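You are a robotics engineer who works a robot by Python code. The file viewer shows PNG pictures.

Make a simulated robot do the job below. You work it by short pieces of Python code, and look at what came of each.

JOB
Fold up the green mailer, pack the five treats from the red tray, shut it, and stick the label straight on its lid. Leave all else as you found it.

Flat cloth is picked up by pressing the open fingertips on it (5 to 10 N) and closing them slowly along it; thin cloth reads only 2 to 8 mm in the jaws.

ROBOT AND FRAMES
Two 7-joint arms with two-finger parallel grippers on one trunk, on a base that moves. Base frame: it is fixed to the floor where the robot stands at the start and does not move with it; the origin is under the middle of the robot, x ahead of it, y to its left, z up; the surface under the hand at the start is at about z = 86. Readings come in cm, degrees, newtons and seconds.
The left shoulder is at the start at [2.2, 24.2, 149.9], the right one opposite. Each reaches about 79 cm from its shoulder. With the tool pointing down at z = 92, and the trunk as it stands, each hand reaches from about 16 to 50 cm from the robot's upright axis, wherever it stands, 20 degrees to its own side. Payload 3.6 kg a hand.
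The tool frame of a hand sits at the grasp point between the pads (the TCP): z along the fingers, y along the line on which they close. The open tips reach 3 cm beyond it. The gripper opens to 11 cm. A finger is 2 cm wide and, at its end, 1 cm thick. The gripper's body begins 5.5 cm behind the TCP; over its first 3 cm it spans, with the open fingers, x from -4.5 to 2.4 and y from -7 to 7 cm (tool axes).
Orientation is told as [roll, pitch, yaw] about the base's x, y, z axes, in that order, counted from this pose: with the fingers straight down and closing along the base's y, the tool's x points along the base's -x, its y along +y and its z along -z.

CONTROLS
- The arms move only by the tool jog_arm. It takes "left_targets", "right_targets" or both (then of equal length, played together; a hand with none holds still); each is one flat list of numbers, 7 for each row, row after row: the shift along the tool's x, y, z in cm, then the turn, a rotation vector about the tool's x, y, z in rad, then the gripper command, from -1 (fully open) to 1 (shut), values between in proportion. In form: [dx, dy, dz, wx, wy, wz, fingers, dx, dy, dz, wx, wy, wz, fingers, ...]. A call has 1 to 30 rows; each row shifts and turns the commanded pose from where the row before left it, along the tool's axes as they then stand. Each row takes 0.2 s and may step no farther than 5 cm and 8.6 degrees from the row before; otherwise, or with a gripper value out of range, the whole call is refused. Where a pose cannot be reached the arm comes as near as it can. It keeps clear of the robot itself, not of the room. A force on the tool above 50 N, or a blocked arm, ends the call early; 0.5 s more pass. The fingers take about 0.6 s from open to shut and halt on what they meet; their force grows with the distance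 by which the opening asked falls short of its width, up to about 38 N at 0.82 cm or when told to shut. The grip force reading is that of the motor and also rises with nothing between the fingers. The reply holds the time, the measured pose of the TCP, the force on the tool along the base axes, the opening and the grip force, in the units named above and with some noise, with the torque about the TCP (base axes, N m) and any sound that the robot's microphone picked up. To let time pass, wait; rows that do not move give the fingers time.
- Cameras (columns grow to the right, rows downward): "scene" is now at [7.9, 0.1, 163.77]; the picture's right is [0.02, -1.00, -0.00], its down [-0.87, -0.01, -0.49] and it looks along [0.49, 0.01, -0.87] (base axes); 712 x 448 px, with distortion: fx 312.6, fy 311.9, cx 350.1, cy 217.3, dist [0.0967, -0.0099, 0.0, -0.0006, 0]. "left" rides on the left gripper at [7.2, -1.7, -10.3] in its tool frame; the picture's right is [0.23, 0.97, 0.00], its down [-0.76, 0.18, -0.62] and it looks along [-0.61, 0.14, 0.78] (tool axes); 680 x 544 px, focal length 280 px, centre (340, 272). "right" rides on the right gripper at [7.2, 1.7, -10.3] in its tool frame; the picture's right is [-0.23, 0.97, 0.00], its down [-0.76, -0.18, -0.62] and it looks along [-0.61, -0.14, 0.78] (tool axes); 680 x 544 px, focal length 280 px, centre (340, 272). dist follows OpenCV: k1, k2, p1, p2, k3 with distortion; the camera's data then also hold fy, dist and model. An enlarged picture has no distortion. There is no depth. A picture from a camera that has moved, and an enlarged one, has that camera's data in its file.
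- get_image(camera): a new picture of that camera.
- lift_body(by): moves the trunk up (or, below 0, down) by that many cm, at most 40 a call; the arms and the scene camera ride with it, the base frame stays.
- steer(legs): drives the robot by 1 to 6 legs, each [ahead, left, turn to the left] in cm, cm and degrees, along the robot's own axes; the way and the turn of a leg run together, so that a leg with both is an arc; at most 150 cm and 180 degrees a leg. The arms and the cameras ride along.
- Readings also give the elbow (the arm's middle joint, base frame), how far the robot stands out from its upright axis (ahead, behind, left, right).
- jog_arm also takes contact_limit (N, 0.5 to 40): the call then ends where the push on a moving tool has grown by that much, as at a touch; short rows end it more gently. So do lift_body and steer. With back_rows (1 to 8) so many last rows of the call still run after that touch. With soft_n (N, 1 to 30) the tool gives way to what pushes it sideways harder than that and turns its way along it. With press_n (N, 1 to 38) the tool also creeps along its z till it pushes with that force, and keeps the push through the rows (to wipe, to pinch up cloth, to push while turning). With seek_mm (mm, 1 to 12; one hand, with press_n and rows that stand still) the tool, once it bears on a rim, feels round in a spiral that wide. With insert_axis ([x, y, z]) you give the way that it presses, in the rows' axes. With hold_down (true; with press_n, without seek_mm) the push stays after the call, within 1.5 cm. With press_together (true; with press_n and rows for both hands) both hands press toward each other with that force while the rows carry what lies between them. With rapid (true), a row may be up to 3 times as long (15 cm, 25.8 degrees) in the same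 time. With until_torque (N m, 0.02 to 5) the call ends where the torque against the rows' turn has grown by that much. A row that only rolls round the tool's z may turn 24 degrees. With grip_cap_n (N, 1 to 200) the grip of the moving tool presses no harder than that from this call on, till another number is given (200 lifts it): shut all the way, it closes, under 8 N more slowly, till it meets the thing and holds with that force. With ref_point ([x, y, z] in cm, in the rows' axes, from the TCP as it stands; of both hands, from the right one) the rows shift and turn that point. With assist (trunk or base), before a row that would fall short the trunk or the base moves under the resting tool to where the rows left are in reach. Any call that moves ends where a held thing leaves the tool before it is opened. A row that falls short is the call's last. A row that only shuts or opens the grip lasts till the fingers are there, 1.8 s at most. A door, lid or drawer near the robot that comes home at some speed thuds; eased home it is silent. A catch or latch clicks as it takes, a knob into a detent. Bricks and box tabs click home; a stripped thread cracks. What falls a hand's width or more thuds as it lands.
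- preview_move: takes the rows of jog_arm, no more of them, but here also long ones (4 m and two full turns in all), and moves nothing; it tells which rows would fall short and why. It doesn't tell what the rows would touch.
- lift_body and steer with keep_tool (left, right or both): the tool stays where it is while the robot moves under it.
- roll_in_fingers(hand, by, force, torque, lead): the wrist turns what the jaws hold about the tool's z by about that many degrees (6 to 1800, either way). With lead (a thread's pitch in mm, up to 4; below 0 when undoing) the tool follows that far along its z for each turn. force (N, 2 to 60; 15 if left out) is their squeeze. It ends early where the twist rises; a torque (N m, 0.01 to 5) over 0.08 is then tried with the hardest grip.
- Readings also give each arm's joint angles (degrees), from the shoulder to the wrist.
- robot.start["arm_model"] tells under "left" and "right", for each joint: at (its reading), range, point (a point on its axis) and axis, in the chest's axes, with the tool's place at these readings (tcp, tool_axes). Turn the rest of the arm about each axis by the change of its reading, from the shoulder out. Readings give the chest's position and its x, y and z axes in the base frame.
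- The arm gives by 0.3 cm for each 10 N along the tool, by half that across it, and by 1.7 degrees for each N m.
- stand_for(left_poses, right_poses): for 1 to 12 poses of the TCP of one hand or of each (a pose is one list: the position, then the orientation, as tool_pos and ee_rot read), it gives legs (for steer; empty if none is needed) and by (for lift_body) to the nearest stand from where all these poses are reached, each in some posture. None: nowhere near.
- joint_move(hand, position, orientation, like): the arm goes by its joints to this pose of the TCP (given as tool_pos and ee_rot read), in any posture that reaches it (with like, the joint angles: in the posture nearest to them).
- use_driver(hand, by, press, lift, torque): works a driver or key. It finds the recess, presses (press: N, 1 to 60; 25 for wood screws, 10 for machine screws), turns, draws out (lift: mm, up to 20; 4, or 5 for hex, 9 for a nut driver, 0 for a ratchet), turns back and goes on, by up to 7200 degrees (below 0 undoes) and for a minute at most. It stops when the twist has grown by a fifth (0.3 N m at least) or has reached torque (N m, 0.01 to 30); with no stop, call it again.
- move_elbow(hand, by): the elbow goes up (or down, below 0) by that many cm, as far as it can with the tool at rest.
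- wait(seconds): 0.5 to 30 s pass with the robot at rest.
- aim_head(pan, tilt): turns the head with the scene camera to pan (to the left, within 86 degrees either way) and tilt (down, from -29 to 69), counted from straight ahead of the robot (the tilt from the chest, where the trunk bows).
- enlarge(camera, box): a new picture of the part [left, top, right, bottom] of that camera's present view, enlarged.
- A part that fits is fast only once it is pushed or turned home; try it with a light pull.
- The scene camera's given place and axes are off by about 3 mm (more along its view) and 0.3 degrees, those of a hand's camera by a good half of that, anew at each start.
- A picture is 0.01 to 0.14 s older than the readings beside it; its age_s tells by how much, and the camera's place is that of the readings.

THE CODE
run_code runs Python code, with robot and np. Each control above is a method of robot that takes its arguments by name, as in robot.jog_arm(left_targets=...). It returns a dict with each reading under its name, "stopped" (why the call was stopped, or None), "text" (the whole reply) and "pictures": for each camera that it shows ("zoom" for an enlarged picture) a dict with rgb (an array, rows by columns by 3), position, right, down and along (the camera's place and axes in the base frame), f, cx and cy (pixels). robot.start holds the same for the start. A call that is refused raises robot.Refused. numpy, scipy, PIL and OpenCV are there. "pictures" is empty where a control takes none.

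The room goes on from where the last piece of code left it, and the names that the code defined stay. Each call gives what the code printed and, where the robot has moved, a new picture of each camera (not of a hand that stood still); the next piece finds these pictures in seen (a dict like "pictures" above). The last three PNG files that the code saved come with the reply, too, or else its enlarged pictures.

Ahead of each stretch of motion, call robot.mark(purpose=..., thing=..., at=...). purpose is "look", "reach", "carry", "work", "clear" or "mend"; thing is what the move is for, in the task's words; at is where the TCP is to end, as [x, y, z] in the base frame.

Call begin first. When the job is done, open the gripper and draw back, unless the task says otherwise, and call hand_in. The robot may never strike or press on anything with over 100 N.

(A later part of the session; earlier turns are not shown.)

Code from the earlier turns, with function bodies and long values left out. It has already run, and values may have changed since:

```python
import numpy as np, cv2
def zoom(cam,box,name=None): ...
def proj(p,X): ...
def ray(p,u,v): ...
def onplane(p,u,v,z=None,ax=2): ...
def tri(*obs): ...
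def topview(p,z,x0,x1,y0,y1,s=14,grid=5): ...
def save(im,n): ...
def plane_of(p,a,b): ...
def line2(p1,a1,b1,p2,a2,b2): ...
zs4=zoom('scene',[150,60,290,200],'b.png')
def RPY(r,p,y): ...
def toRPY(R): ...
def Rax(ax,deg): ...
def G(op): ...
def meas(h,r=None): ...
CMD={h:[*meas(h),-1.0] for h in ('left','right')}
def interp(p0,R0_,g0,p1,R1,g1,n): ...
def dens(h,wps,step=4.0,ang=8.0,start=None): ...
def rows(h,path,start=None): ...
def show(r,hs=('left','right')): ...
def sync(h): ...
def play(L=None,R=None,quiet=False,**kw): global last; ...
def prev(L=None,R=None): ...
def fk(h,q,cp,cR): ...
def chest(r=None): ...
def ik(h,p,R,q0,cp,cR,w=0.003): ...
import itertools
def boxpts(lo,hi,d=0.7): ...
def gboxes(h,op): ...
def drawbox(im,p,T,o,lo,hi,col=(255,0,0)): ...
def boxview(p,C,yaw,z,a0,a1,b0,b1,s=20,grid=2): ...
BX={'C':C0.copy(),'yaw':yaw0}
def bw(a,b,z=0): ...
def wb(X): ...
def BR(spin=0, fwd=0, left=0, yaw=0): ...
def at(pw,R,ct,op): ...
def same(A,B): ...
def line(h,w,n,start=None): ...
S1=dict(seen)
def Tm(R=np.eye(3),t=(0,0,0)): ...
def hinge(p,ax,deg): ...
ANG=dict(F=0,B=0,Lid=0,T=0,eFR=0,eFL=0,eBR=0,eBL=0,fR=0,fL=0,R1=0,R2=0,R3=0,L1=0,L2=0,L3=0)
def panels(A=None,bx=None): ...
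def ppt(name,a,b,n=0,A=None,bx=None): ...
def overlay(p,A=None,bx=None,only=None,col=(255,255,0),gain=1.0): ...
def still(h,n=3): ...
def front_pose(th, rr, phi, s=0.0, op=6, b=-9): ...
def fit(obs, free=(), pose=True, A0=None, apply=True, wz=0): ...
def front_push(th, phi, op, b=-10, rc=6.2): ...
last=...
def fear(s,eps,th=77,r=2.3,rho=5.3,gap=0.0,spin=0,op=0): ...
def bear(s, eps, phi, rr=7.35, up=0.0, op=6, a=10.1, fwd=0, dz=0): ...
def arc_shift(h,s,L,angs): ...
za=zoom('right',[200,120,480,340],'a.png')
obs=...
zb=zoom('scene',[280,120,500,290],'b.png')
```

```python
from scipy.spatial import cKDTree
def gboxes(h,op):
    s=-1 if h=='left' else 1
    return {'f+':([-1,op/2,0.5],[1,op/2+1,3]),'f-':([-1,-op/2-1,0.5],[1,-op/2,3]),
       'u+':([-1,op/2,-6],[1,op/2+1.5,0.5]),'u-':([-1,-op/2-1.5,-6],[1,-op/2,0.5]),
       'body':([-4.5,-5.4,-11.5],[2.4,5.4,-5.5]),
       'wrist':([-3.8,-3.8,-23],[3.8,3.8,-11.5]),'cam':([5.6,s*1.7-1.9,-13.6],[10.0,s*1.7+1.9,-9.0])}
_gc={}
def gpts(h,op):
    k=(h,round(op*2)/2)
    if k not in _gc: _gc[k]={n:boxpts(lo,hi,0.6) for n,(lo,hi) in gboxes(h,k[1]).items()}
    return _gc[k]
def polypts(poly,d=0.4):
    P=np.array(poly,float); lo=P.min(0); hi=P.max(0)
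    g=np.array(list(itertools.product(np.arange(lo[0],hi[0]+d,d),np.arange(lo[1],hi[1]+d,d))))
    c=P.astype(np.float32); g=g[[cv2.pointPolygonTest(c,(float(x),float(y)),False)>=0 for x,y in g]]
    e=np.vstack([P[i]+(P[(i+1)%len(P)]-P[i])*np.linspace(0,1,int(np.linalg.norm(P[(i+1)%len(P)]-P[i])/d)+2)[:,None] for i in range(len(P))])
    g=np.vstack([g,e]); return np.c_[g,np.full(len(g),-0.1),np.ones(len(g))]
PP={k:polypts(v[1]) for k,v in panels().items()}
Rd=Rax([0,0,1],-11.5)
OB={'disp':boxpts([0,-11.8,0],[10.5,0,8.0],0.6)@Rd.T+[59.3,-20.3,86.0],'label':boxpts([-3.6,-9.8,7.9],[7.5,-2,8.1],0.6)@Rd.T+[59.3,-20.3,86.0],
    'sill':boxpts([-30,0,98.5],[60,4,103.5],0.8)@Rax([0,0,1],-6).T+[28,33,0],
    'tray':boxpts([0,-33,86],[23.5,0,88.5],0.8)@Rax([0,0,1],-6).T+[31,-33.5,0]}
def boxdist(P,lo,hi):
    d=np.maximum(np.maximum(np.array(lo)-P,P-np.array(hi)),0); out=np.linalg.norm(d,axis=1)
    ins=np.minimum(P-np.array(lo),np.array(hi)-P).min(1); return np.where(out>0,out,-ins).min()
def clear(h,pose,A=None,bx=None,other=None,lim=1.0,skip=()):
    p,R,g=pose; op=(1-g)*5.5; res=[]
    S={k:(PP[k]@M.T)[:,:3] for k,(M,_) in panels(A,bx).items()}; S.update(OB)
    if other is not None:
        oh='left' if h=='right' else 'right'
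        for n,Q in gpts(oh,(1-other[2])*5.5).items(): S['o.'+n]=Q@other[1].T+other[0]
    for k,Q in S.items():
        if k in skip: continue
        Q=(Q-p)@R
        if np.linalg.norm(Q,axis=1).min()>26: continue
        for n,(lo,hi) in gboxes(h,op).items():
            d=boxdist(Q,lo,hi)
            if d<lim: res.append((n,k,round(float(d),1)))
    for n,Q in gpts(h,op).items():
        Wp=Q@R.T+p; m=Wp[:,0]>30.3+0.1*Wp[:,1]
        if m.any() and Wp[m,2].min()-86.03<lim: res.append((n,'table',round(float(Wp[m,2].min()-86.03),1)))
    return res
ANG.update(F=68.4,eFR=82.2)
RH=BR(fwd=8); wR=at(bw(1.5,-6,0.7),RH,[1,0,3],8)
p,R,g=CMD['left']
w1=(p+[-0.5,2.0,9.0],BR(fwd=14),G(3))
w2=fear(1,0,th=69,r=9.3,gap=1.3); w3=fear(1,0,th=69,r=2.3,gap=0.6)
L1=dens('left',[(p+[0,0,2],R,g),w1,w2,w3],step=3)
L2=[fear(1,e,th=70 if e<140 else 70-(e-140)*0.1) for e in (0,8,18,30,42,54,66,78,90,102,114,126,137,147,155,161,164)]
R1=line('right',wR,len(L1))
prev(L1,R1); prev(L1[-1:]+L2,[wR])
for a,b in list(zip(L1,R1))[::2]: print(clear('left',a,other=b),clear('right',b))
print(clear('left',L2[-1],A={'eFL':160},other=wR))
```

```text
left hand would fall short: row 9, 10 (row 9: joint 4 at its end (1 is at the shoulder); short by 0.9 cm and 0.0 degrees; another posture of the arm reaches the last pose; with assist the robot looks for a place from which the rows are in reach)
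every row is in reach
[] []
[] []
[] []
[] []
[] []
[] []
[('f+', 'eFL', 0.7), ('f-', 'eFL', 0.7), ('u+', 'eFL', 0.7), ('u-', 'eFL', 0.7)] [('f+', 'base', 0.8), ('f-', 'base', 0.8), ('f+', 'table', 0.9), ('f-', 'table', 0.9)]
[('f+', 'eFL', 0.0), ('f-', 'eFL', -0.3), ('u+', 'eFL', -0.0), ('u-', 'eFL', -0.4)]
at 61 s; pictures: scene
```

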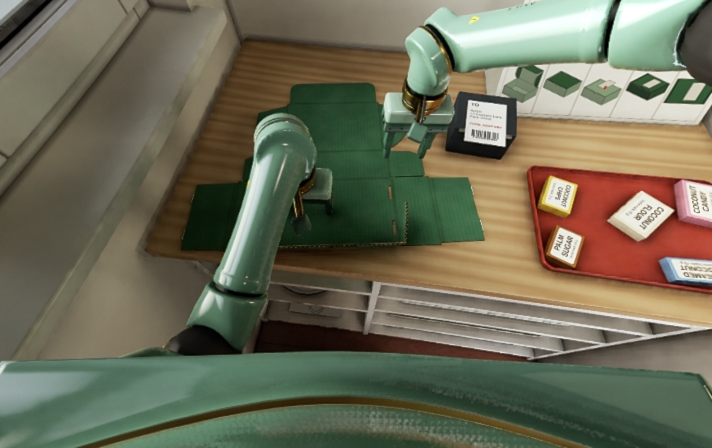

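```python
w2=at(bw(-12.6,17.3,8.2),BR(fwd=6),[0,0,3],0)
w1=(p+[-0.5,2.0,9.0],BR(fwd=7),G(3))
L1=dens('left',[(p+[0,0,2],R,g),w1,w2,w3],step=3)
R1=line('right',wR,len(L1))
prev(L1,R1)
def track(h,path,every=2):
    q=np.array(last[h+'_joint angles']); cp,cR=chest()
    for i,w in enumerate(path):
        q,e,ea=ik(h,w[0],w[1],q,cp,cR)
        if i%every==0 or i==len(path)-1: print(i,q.round(0),round(e,1),'elbow',fk(h,q,cp,cR)[2][3].round(0),'wrist',(w[0]-19*w[1][:,2]).round(0))
track('left',L1+L2,4)
for a,b in list(zip(L1,R1)): print(clear('left',a,other=b),end=' ')
```

```text
every row is in reach
0 [  19.  -13.  -17.  103.   48. -146.   70.] 0.0 elbow [15. 16. 98.] wrist [ 40.   9. 110.]
4 [  16.  -23.   -8.  118.   47. -164.   72.] 1.2 elbow [13. 12. 99.] wrist [ 38.  13. 117.]
8 [  -1.  -23.   -4.  139.   45. -164.   59.] 1.5 elbow [ 5. 12. 98.] wrist [ 30.  19. 116.]
12 [ -13.    1.   -9.  138.   37. -124.   53.] 0.0 elbow [-2. 24. 96.] wrist [ 24.  20. 108.]
16 [  -6.   -3.   -7.  134.   41. -132.   53.] 0.0 elbow [ 2. 22. 96.] wrist [ 28.  20. 109.]
20 [   2.   -8.   -9.  129.   39. -136.   55.] 0.0 elbow [ 6. 19. 96.] wrist [ 31.  18. 111.]
24 [   3.  -11.  -16.  125.   33. -135.   59.] 0.0 elbow [ 7. 17. 96.] wrist [ 32.  13. 111.]
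28 [  -1.   -9.  -24.  127.   27. -130.   62.] 0.0 elbow [ 5. 18. 96.] wrist [ 29.  11. 110.]
29 [  -1.   -8.  -25.  127.   27. -129.   63.] 0.0 elbow [ 4. 18. 96.] wrist [ 28.  10. 110.]
[] [] [] [] [] [] [] [] [] [] [('f+', 'eFL', 0.5), ('f-', 'eFL', 0.4)] [('f+', 'eFL', 0.4), ('f-', 'eFL', 0.3), ('u+', 'eFL', 0.4), ('u-', 'eFL', 0.3)] [('f+', 'eFL', 0.7), ('f-', 'eFL', 0.7), ('u+', 'eFL', 0.7), ('u-', 'eFL', 0.7)]
at 61 s; pictures: scene
```

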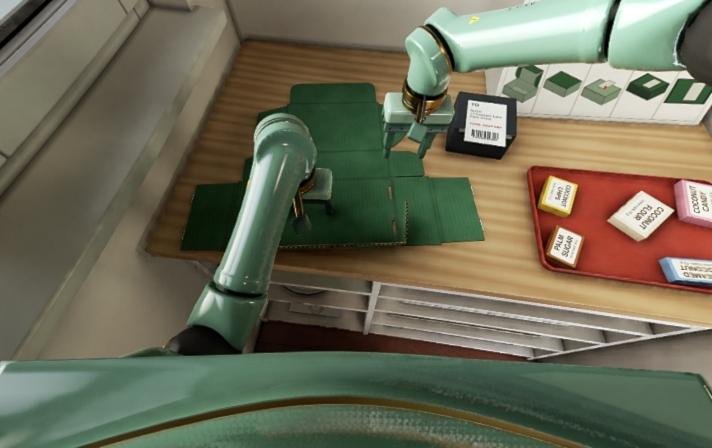

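```python
p,R,g=CMD['left']
L1=dens('left',[(p+[0,0.3,1.3],R,g),at(bw(-2,15,1.6),BR(fwd=11,left=4),[0,0,3],0),at(bw(-5.5,21,1.6),BR(fwd=14,left=9),[0,0,3],0),at(bw(-10.8,21.3,1.6),BR(fwd=18,left=9),[0,0,3],0),w3],step=2.6)
R1=line('right',wR,len(L1))
prev(L1,R1); track('left',L1,4)
for a,b in list(zip(L1,R1)): print(clear('left',a,other=b,lim=1.5,skip=('base','L1','L2','L3')),end=' ')
```

```text
every row is in reach
0 [  19.  -11.  -17.  103.   48. -144.   70.] 0.0 elbow [15. 17. 98.] wrist [ 40.  10. 109.]
4 [  11.   -5.  -10.  116.   49. -148.   68.] 0.0 elbow [11. 21. 96.] wrist [ 37.  17. 109.]
8 [  -1.    5.  -10.  130.   47. -143.   66.] 0.0 elbow [ 4. 26. 95.] wrist [ 30.  21. 109.]
12 [ -10.   11.  -15.  138.   43. -126.   65.] 0.0 elbow [-0. 29. 96.] wrist [ 24.  20. 108.]
[('f+', 'table', 1.5), ('f-', 'table', 1.5)] [('f-', 'table', 1.4)] [('f-', 'table', 1.4)] [('f-', 'table', 1.5)] [] [('f-', 'table', 1.5)] [('f-', 'table', 1.4)] [('f-', 'table', 1.4)] [('f+', 'eFL', 1.5), ('f-', 'eFL', 0.6), ('u+', 'eFL', 1.3), ('u-', 'eFL', 0.5), ('f-', 'table', 1.4)] [('f-', 'eFL', 0.5), ('u+', 'eFL', 1.3), ('u-', 'eFL', -0.2), ('f-', 'table', 1.5)] [('f-', 'eFL', 1.1), ('u-', 'eFL', 0.9)] [('f+', 'eFL', 0.8), ('f-', 'eFL', 0.8), ('u+', 'eFL', 0.8), ('u-', 'eFL', 0.7)] [('f+', 'eFL', 0.7), ('f-', 'eFL', 0.7), ('u+', 'eFL', 0.7), ('u-', 'eFL', 0.7)]
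at 61 s; pictures: scene
```

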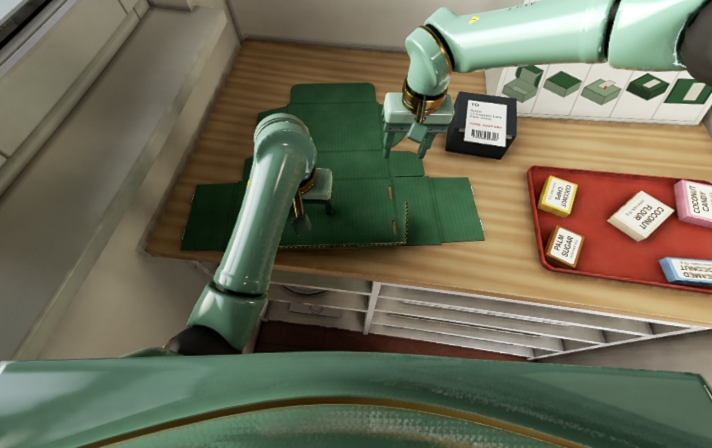

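```python
L1=dens('left',[(p+[0,0.3,1.3],R,g),at(bw(-2,15,1.6),BR(fwd=11,left=4),[0,0,3],0),at(bw(-5.5,22,1.6),BR(fwd=13,left=7),[0,0,3],0),at(bw(-10.9,22,1.6),BR(fwd=15,left=7),[0,0,3],0),w3],step=2.6)
R1=line('right',wR,len(L1))
for a,b in list(zip(L1,R1)): print([c for c in clear('left',a,other=b,lim=2.5,skip=('base','L1','L2','L3')) if c[1] not in('table',) and (c[1]=='sill' or c[2]<0.8)],end=' ')
robot.mark(purpose='reach',thing='front left ear of the green mailer',at=[float(v) for v in w3[0]])
r=play(L1[:8],R1[:8])
if r['left_elbow'][1]<28 and not r['stopped']:
    r=play(L1[8:],R1[8:])
```

```text
[] [] [] [] [] [] [] [('body', 'sill', 2.1)] [('body', 'sill', 2.3)] [('u-', 'eFL', 0.7)] [] [('u+', 'eFL', 0.7), ('u-', 'eFL', 0.7)] [('f+', 'eFL', 0.7), ('f-', 'eFL', 0.7), ('u+', 'eFL', 0.7), ('u-', 'eFL', 0.7)] t 63.8 stopped: None
  left [36.07, 25.07, 89.52] [6.8, -12.3, 2.0] F [-1.3, 0.0, 0.1] T [0.0, 0.0, -0.03] op 0.0 gf 27.5 elb [6.42, 27.94, 95.32]
  right [48.92, -5.44, 91.51] [1.3, -4.7, 2.7] F [-0.8, -1.1, -0.5] T [0.01, 0.01, 0.03] op 7.21 gf 0.1 elb [36.2, -27.38, 126.29]
  > left joints allow a turn about the tool's z of: [270.0, -40.0]
  > right joints allow a turn about the tool's z of: [330.0, -40.0]
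t 65.6 stopped: None
  left [30.95, 20.77, 89.5] [-0.1, -20.3, 1.9] F [-0.8, -0.1, 1.1] T [0.0, 0.02, -0.04] op 0.0 gf 27.9 elb [-0.24, 31.15, 96.43]
  right [45.65, -2.04, 89.91] [-0.1, -8.1, 2.9] F [-0.4, -0.8, 0.3] T [0.0, -0.03, 0.02] op 7.99 gf 0.0 elb [36.51, -24.73, 125.53]
  > left joints allow a turn about the tool's z of: [290.0, -40.0]
  > right joints allow a turn about the tool's z of: [310.0, -60.0]
at 66 s; pictures: scene, right, left
```

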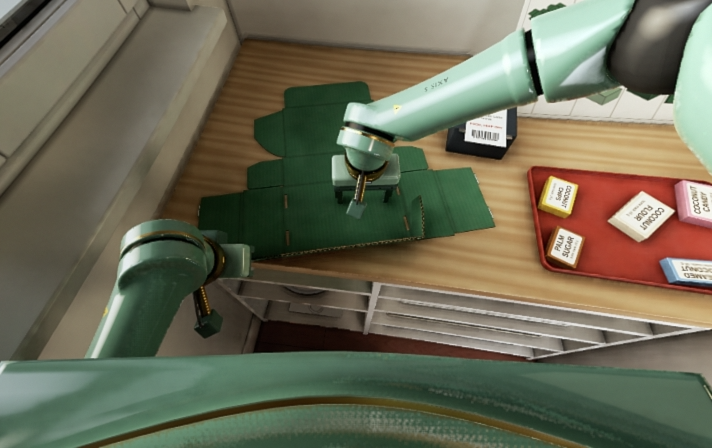

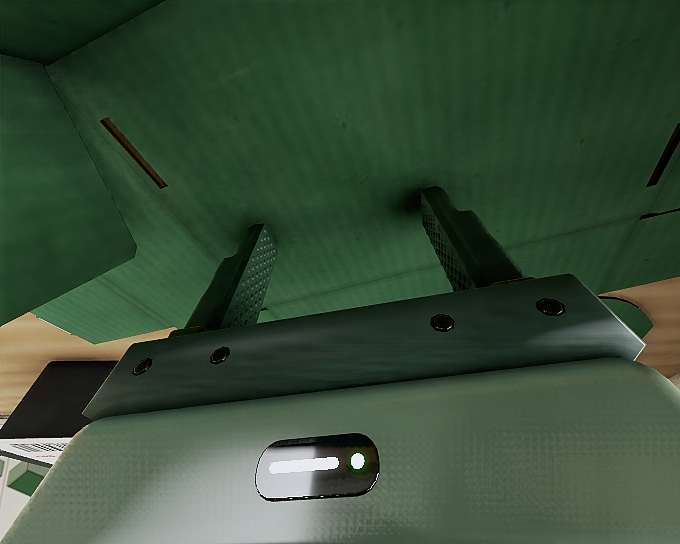

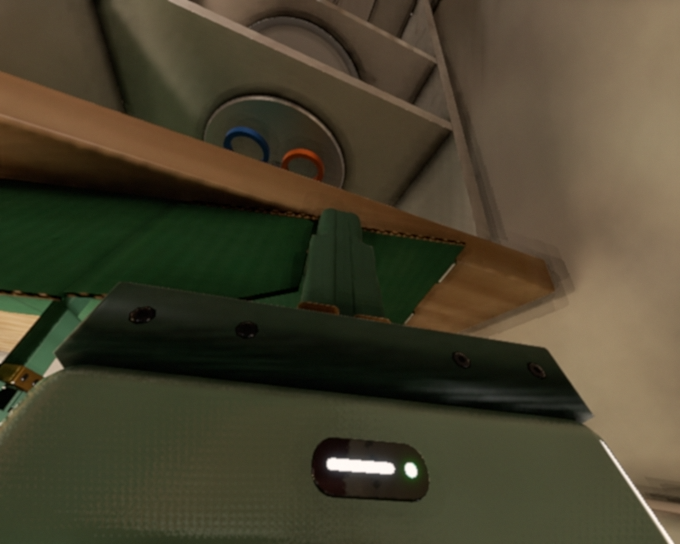

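```python
zb=zoom('scene',[180,70,510,290],'b.png')
zl=zoom('left',[200,150,500,390],'a.png')
print(last['left_joint angles'],last['stands out'])
```

```text
[-10.4, 14.7, -16.3, 136.9, 44.0, -123.0, 66.4] [49.3, 27.4, 37.6, 31.5]
at 66 s; pictures: b.png, a.png
```

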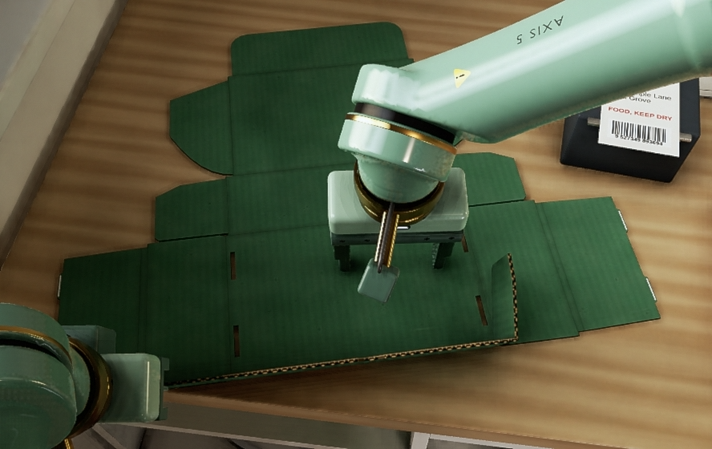

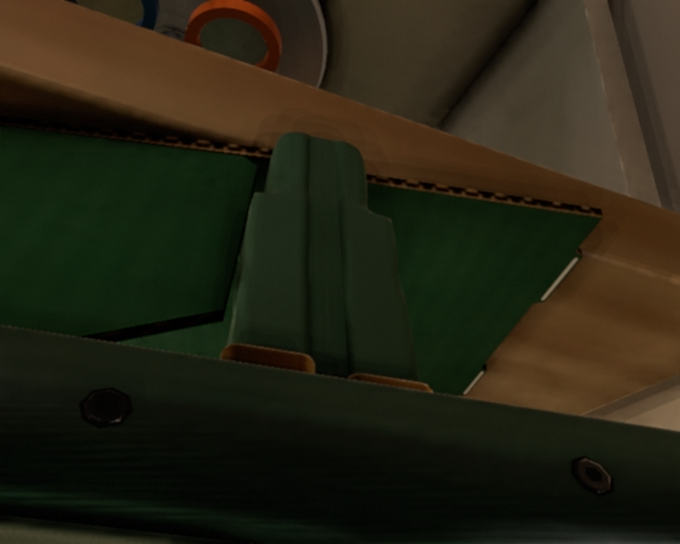

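```python
obs=[(zb,517,340,'F',-15.6,-12),(zb,510,254,'eFR',-13.75,-19.3),(zb,579,334,'base',-8,-20.15),(zb,535,200,'base',8,-20.15),(zb,611,197,'base',7.25,-28.3),(zb,660,318,'base',-7.25,-28.3),(zb,64,259,'base',7.25,28.3),(zb,148,244,'base',8,20.15),(zb,229,234,'base',8.05,12),(zb,229,76,'base',31.2,11.2),(zb,371,357,'F',-15.6,-1.05),(zb,345,360,'F',-15.6,1.05),(zl,600,215,'base',-7.25,28.3),(zl,225,315,'eFL',-13.75,19.3)]
fit(obs,['F','eFR','eFL'])
for h in ('left','right'):
    p,R=meas(h); print(h,wb(p+R@[0,0,3]).round(2))
print(clear('left',CMD['left']),clear('right',CMD['right']))
print([ppt('base',a,b).round(1) for a,b in ((-8,12),(-8,-12),(-7.2,28.3),(-7.2,-28.3),(25,-18))])
```

```text
C [43.23  1.85 86.22] yaw 8.54 {'F': np.float64(68.3), 'eFR': np.float64(79.7), 'eFL': np.float64(-0.2)} res [0.17 0.16 0.24 0.15 0.13 0.13 0.15 0.23 0.21 0.16 0.82 0.81 0.44 0.27]
left [-8.3  20.41  0.47]
right [ 2.23 -4.25  0.72]
[('f+', 'eFL', 0.9), ('f-', 'eFL', -0.1), ('u+', 'eFL', 1.0), ('u-', 'eFL', -0.5)] [('f+', 'base', 0.8), ('f-', 'base', 0.8), ('f+', 'table', 0.9), ('f-', 'table', 0.9)]
[array([33.5, 12.5, 86.2]), array([ 37.1, -11.2,  86.2]), array([31.9, 28.8, 86.2]), array([ 40.3, -27.2,  86.2]), array([ 70.6, -12.2,  86.2])]
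at 66 s; pictures: none, as the robot has not moved
```

```python
def sync(h):
    p,R=meas(h); F=np.array(last[h+'_force'],float); T=np.array(last[h+'_wrist_torque'],float)
    if np.linalg.norm(F)>3:
        f=R.T@F; p=p-R@(f*[0.015,0.015,0.03])
    CMD[h][0],CMD[h][1]=p,R
sync('left'); sync('right')
zs5=zoom('scene',[0,0,260,350]); im=zs5['rgb'].astype(float); save(np.clip((im-30)*1.8,0,255).astype(np.uint8),'a.png')
im=S1['scene']['rgb'][60:345,90:290].astype(float); save(cv2.resize(np.clip((im-30)*1.6,0,255).astype(np.uint8),None,fx=3,fy=3,interpolation=cv2.INTER_CUBIC),'b.png')
```

```text
at 66 s; pictures: a.png, b.png
```

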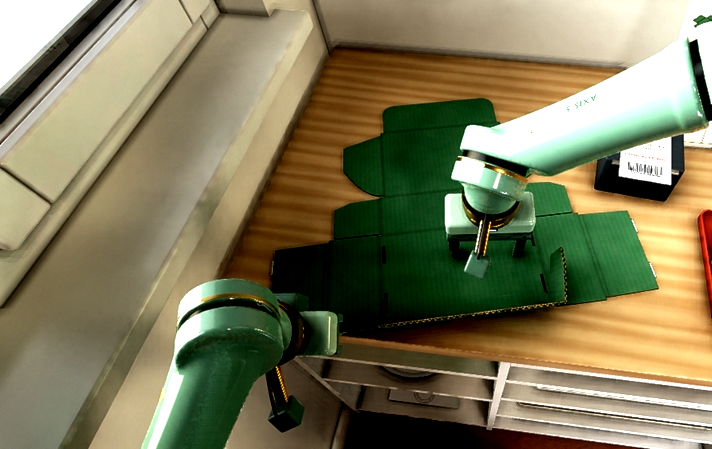

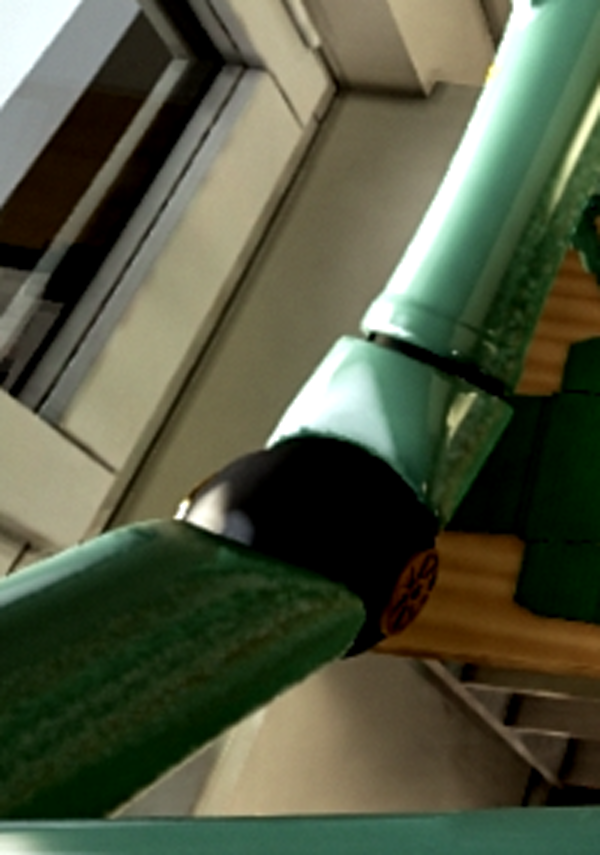

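```python
print('sill corner top',tri((zs5,306,11),(zs4,466,95)))
print('sill notch',tri((zs5,268,16),(zs4,395,105)))
print('sill back corner',tri((zs5,221,13),(zs4,303,98)))
print('table corner',tri((zs5,334,47),(zs4,500,122)))
for z in (100,102,104): print(z,[onplane(zs5,u,v,z).round(1) for u,v in [(306,11),(200,200),(60,445)]])
print([onplane(zs5,u,v,86).round(1) for u,v in [(334,47),(262,190),(220,275)]])
```

```text
sill corner top (array([ 84.58,  28.78, 101.17]), [0.17, 0.17])
sill notch (array([ 83.43,  35.04, 100.94]), [0.17, 0.17])
sill back corner (array([ 84.59,  43.6 , 100.68]), [0.06, 0.06])
table corner (array([99.58, 31.31, 85.48]), [0.01, 0.01])
100 [array([ 86.7,  29.8, 100. ]), array([ 44.6,  34.2, 100. ]), array([ 16. ,  37.5, 100. ])]
102 [array([ 83. ,  28.3, 102. ]), array([ 42.9,  32.6, 102. ]), array([ 15.8,  35.7, 102. ])]
104 [array([ 79.3,  26.9, 104. ]), array([ 41.3,  30.9, 104. ]), array([ 15.5,  33.8, 104. ])]
[array([98.8, 31. , 86. ]), array([58.3, 36.2, 86. ]), array([41.7, 38.2, 86. ])]
at 66 s; pictures: none, as the robot has not moved
```

```python
OB['sill']=boxpts([-30,0,97.3],[58,4,101.4],0.8)@Rax([0,0,1],-6.3).T+[28,35.0,0]
robot.mark(purpose='work',thing='green mailer',at=[float(v) for v in CMD['right'][0]+[0,0,-0.6]])
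p,R,g=CMD['right']; g=G(8)
r=play(R=[(p+[0,0,-0.35],R,g),(p+[0,0,-0.7],R,g)]+[(p+[0,0,-0.7],R,g)]*3,press_n=28,hold_down=True)
w3=fear(1,0,th=69,r=2.3,gap=0.4)
L1=dens('left',[at(bw(-8.8,21.4,1.4),BR(fwd=16),[0,0,3],0),at(bw(-12.2,21.3,1.5),BR(fwd=9),[0,0,3],0),at(bw(-12.2,18.2,1.5),BR(fwd=10),[0,0,3],0),w3],step=1.5)
L2=[fear(1,e,th=70 if e<140 else 70-(e-140)*0.1) for e in (0,8,18,30,42,54,66,78,90,102,114,126,137,147,155,161,164)]
prev(L1+L2); track('left',L1+L2,3)
for a in L1: print([c for c in clear('left',a,other=CMD['right'],lim=2.5,skip=('base','L1','L2','L3')) if c[1] not in('table',) and (c[1]=='sill' or c[2]<0.8)],end=' ')
print([c for c in clear('left',L2[-1],A={'eFL':162},other=CMD['right'],lim=2.5) if c[1][0]=='o'])
```

```text
t 66.7 stopped: None
  right [45.73, -1.99, 89.26] [0.0, -7.9, 2.7] F [-3.5, -3.4, 27.7] T [-0.06, 0.26, 0.06] op 7.99 gf 0.1 elb [36.34, -24.44, 125.3]
  > right joints allow a turn about the tool's z of: [310.0, -60.0]
every row is in reach
0 [  -9.    6.  -11.  137.   49. -138.   72.] 0.0 elbow [ 0. 27. 96.] wrist [ 25.  21. 109.]
3 [ -11.   -5.   -7.  139.   55. -153.   73.] 0.0 elbow [-1. 21. 96.] wrist [ 25.  21. 109.]
6 [ -11.   -5.  -14.  138.   50. -150.   76.] 0.0 elbow [-1. 21. 96.] wrist [ 25.  17. 109.]
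9 [ -10.    7.  -22.  138.   38. -132.   76.] 0.0 elbow [-0. 27. 96.] wrist [ 24.  16. 109.]
12 [  -6.    4.  -19.  136.   42. -136.   75.] 0.0 elbow [ 2. 25. 95.] wrist [ 26.  17. 109.]
15 [   0.   -1.  -19.  131.   42. -140.   76.] 0.0 elbow [ 5. 23. 95.] wrist [ 29.  15. 110.]
18 [   4.   -5.  -22.  126.   40. -141.   78.] 0.0 elbow [ 7. 21. 96.] wrist [ 30.  12. 111.]
21 [   5.   -7.  -27.  124.   36. -140.   81.] 0.0 elbow [ 8. 19. 96.] wrist [ 30.   9. 111.]
24 [   3.   -5.  -34.  124.   31. -136.   84.] 0.0 elbow [ 6. 20. 96.] wrist [ 28.   7. 110.]
25 [   3.   -5.  -34.  124.   30. -136.   84.] 0.0 elbow [ 6. 20. 96.] wrist [ 28.   7. 110.]
[('u-', 'eFL', 0.6)] [('u-', 'eFL', 0.6)] [] [] [] [] [] [] [('f+', 'eFL', 0.5), ('f-', 'eFL', 0.5), ('u+', 'eFL', 0.4), ('u-', 'eFL', 0.4)] [('body', 'o.cam', 1.2)]
at 67 s; pictures: scene, right
```

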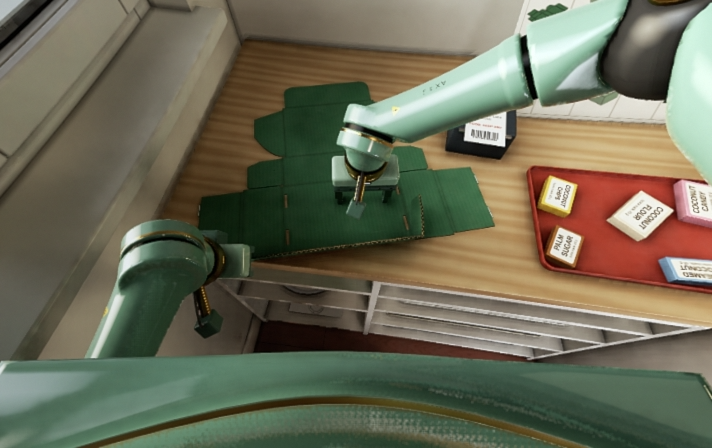

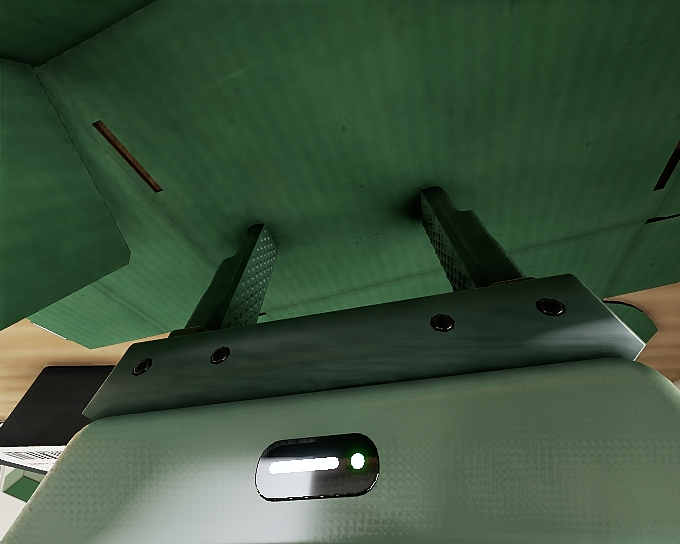

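```python
robot.mark(purpose='mend',thing='front left ear of the green mailer',at=[float(v) for v in w3[0]])
r=play(L1)
if r['left_elbow'][1]<32.5 and not r['stopped']:
    robot.mark(purpose='work',thing='front left ear of the green mailer',at=[float(v) for v in L2[-1][0]])
    r=play(L2+[L2[-1]]*2)
zl=zoom('left',[150,100,550,400],'a.png')
zb=zoom('scene',[180,150,460,300],'b.png')
```

```text
t 69.6 stopped: None
  left [29.62, 17.12, 90.23] [0.0, -21.0, 8.9] F [0.5, -0.8, 0.2] T [-0.03, -0.01, -0.04] op 0.0 gf 27.4 elb [-0.24, 28.95, 96.24]
  > left joints allow a turn about the tool's z of: [340.0, -40.0]
t 73.5 stopped: None
  left [34.92, 7.78, 91.84] [0.1, -22.4, 9.0] F [-0.4, 0.7, -0.1] T [0.02, 0.0, 0.01] op 0.0 gf 27.6 elb [7.42, 21.66, 95.38]
  > left joints allow a turn about the tool's z of: [320.0, 0.0]
at 74 s; pictures: scene, left, a.png, b.png
```

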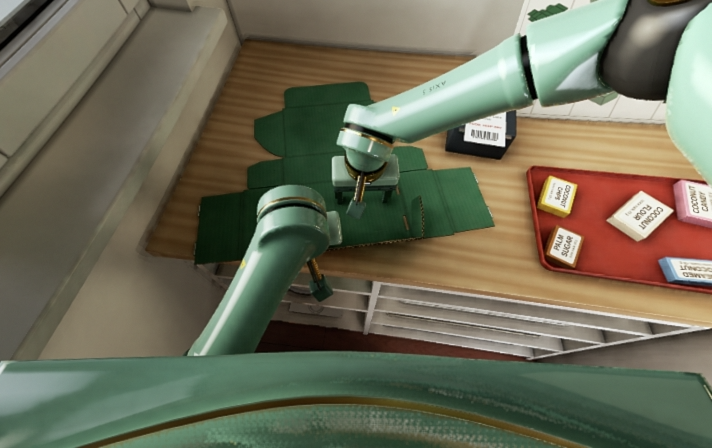

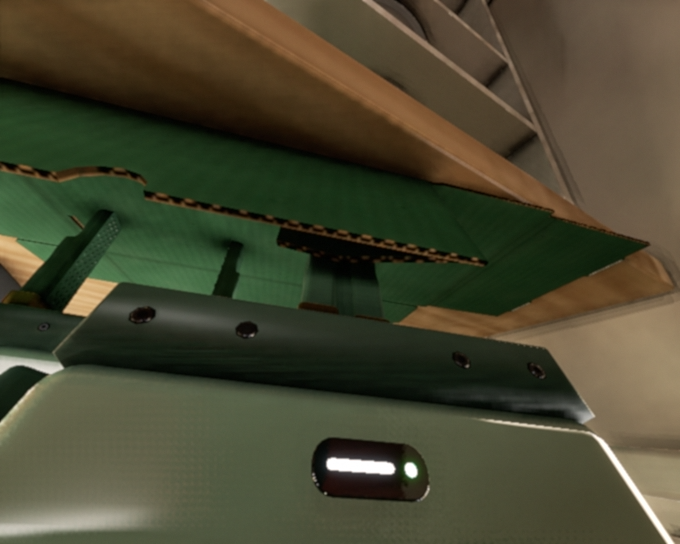

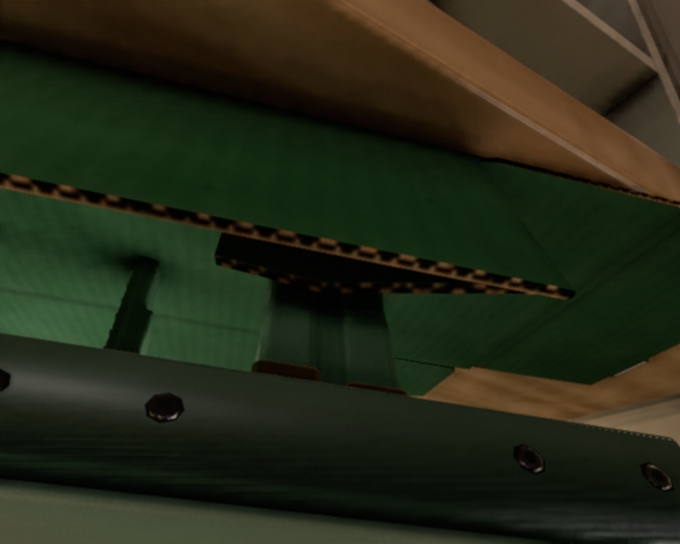

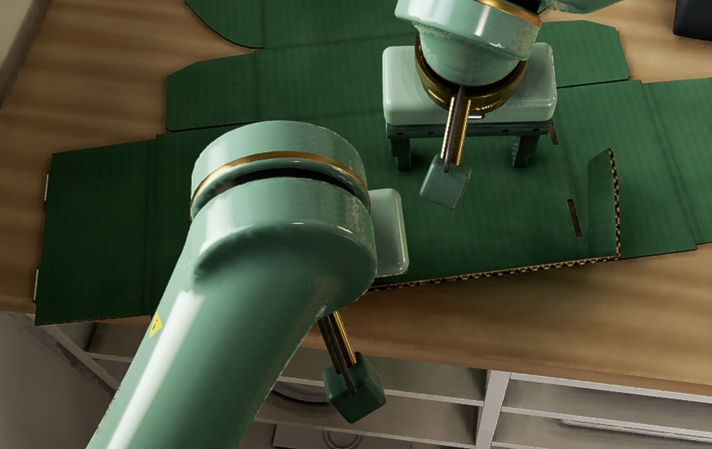

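```python
obs=[(zl,572,295,'F',-15.6,12),(zl,216,262,'eFL',-13.75,19.3),(zb,619,257,'F',-15.6,-12),(zb,610,150,'eFR',-13.75,-19.3),(zb,35,324,'base',-7.25,28.3),(zb,52,154,'base',7.25,28.3),(zb,156,135,'base',8,20.15),(zb,697,247,'base',-8,-20.15),(zb,640,81,'base',8,-20.15)]
fit(obs,['F','eFR','eFL'],A0={'eFL':160})
def wallframe(th):
    t=np.radians(th); return np.array([-np.cos(t),0,np.sin(t)]),np.array([np.sin(t),0,np.cos(t)])
def earclamp(th,d=6.2,r=0.45,b=12.0,op=0,rel=12,spin=0):
    u,n=wallframe(th); P=np.array([-7.95,b,-0.1])+r*u+d*n
    return at(bw(*P),BR(fwd=90-th+rel,spin=spin),[0,0,3],op)
L3=[fear(1,e,th=68) for e in (153,138,122,106,92,78,70)]
wpre=earclamp(68,d=10.2,r=0.3,b=13.0,op=3.0,rel=6)
L4=dens('left',[earclamp(68,d=9.6,r=0.8,b=15.0,op=0.5,rel=4),wpre],step=2.2,start=L3[-1])
prev(L3+L4)
for a in L4: print(clear('left',a,A={'eFL':82},other=CMD['right'],lim=0.8),end=' ')
robot.mark(purpose='reach',thing='front left ear of the green mailer',at=[float(v) for v in earclamp(68)[0]])
r=play(L3+L4)
zl=zoom('left',[150,60,550,380],'a.png')
zb=zoom('scene',[180,150,460,300],'b.png')
```

```text
C [43.24  1.66 86.22] yaw 8.97 {'F': np.float64(66.9), 'eFR': np.float64(81.6), 'eFL': np.float64(162.5)} res [0.12 0.32 0.17 0.04 0.01 0.05 0.05 0.11 0.15]
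every row is in reach
[('u-', 'eFL', 0.6)] [('u-', 'eFL', 0.4)] [] [] t 76.2 stopped: None
  left [41.27, 14.33, 92.83] [0.3, -28.3, 9.4] F [-1.0, -0.5, 0.9] T [0.01, 0.0, 0.02] op 3.0 gf 0.1 elb [10.91, 26.92, 96.11]
  > left joints allow a turn about the tool's z of: [330.0, -40.0]
at 76 s; pictures: scene, left, a.png, b.png
```

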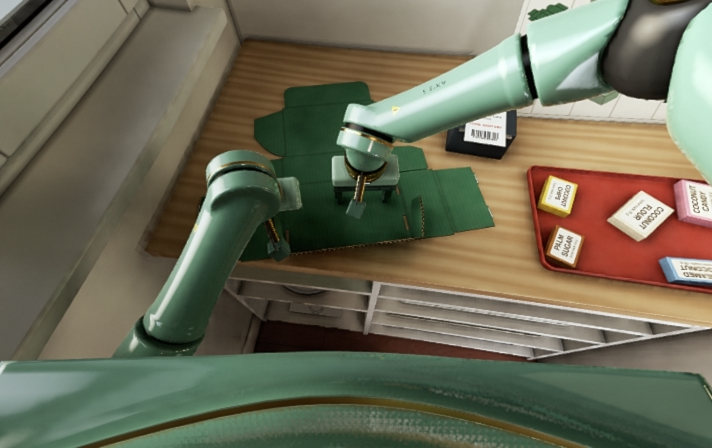

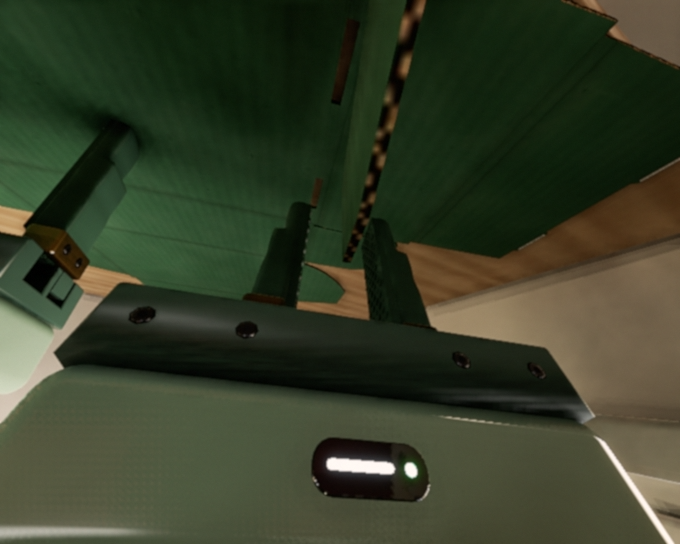

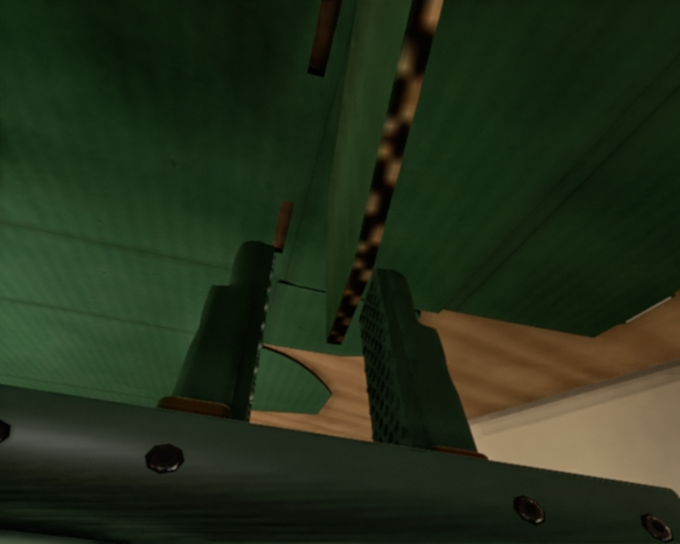

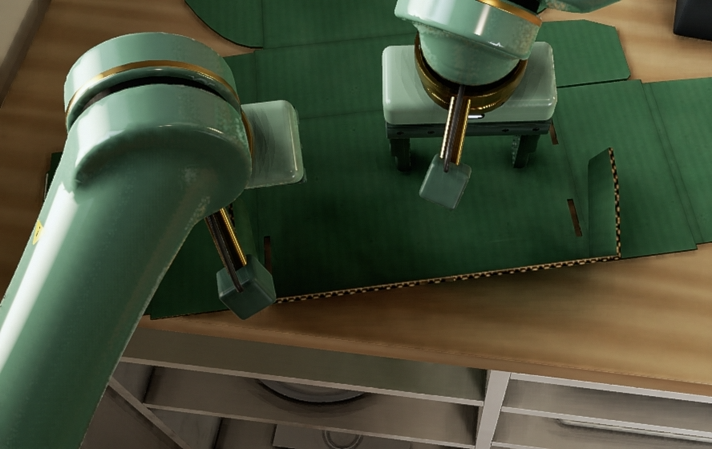

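```python
obs=[(zl,334,343,'eFL',-13.75,19.3),(zb,619,257,'F',-15.6,-12),(zb,610,150,'eFR',-13.75,-19.3),(zl,279,283,'base',8.05,12),(zl,595,336,'base',7.25,28.3)]
fit(obs,['F','eFR','eFL'],pose=False,A0={'eFL':82})
th=ANG['F']
L5=dens('left',[earclamp(th,d=8,r=0.4,b=12.9,op=3.0,rel=9),earclamp(th,d=6.2,b=12.6,op=2.6)],step=1.5)
L5+=[earclamp(th,b=12.3,op=1.3),earclamp(th,b=12.05,op=0)]+[earclamp(th,b=12.0,op=0)]*2
for a in L5[:4]: print(clear('left',a,other=CMD['right'],lim=0.6),end=' ')
r=play(L5)
L6=[earclamp(t) for t in np.linspace(th,90,6)[1:]]
robot.mark(purpose='work',thing='front wall of the green mailer',at=[float(v) for v in L6[-1][0]])
if r['left_opening']<0.5: r=play(L6+[L6[-1]]*2)
p,R=meas('left'); print(wb(p+R@[1,0,3]).round(2))
zb=zoom('scene',[180,150,460,300],'b.png')
```

```text
C [43.24  1.66 86.22] yaw 8.97 {'F': np.float64(65.8), 'eFR': np.float64(82.3), 'eFL': np.float64(83.9)} res [0.28 0.15 0.01 0.25 0.12]
[] [] [] [] t 77.9 stopped: None
  left [37.32, 12.89, 91.43] [-0.3, -36.9, 9.4] F [2.9, 4.4, 0.8] T [-0.17, -0.25, -0.33] op 0.24 gf 38.0 elb [7.12, 30.22, 95.79]
  > left joints allow a turn about the tool's z of: [350.0, -60.0]
t 79.4 stopped: None
  left [38.89, 13.05, 89.47] [0.0, -12.9, 9.0] F [1.2, 2.9, 0.5] T [0.08, -0.18, -0.14] op 0.24 gf 38.5 elb [10.36, 22.05, 96.02]
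  > left joints allow a turn about the tool's z of: [290.0, 0.0]
[-2.83 11.93  0.1 ]
at 79 s; pictures: scene, left, b.png
```

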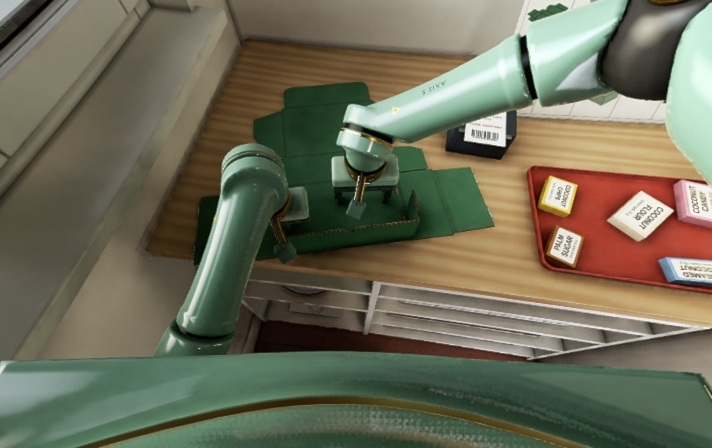

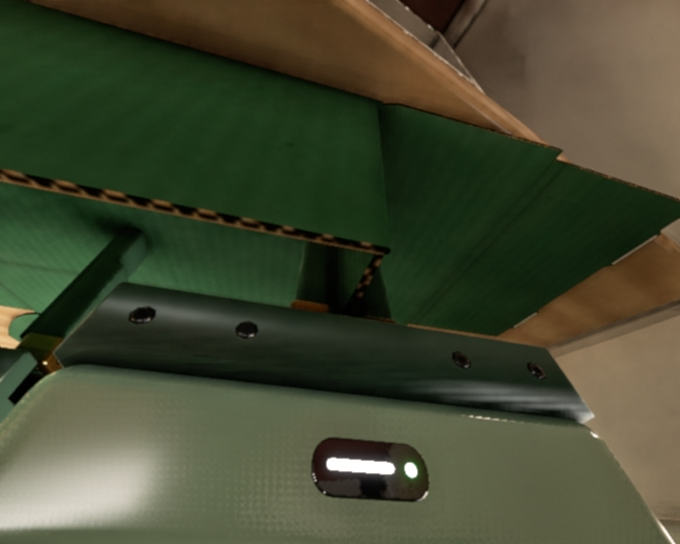

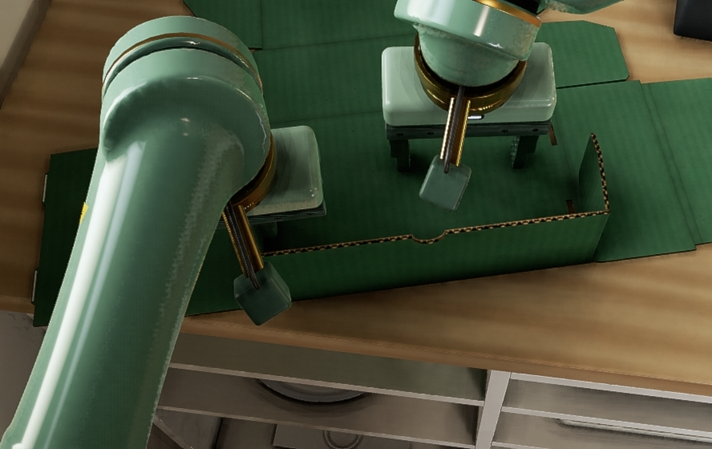

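```python
ANG.update(F=90,eFL=90)
def moved(h,C1,yaw1,n,k=1.0):
    p,R,g=CMD[h]; loc=wb(p); out=[]
    for i in range(1,n+1):
        s=i/n; s=k*(3*s*s-2*s**3)*0.5+k*0.5*s
        C=BX['C']+(np.array(C1)-BX['C'])*s; y=BX['yaw']+(yaw1-BX['yaw'])*s
        out.append((C+Rax([0,0,1],y)@loc,Rax([0,0,1],y-BX['yaw'])@R,g))
    return out
CMD['right'][2]=G(8)
C1=[38.7,3.1,86.22]
PL=moved('left',C1,1.0,12); PR=moved('right',C1,1.0,12,k=1.1)
prev(PL,PR)
robot.mark(purpose='carry',thing='green mailer',at=[float(v) for v in PL[-1][0]])
r=play(PL+[PL[-1]]*2,PR+[PR[-1]]*2)
BX['C']=np.array(C1); BX['yaw']=1.0
zb=zoom('scene',[170,80,510,300],'b.png')
save(overlay(zb),'a.png')
```

```text
every row is in reach
t 82.3 stopped: None
  left [36.4, 14.83, 89.4] [0.0, -12.3, 1.7] F [2.1, -1.5, 3.6] T [0.06, -0.05, 0.11] op 0.24 gf 38.5 elb [7.71, 24.1, 95.43]
  right [40.72, -0.89, 89.32] [0.1, -9.0, -5.6] F [8.4, -2.1, 27.3] T [-0.1, -0.13, 0.25] op 8.01 gf 0.0 elb [36.43, -23.44, 125.55]
  > left joints allow a turn about the tool's z of: [280.0, -20.0]
  > right joints allow a turn about the tool's z of: [290.0, -90.0]
at 82 s; pictures: scene, right, left, b.png, a.png
```

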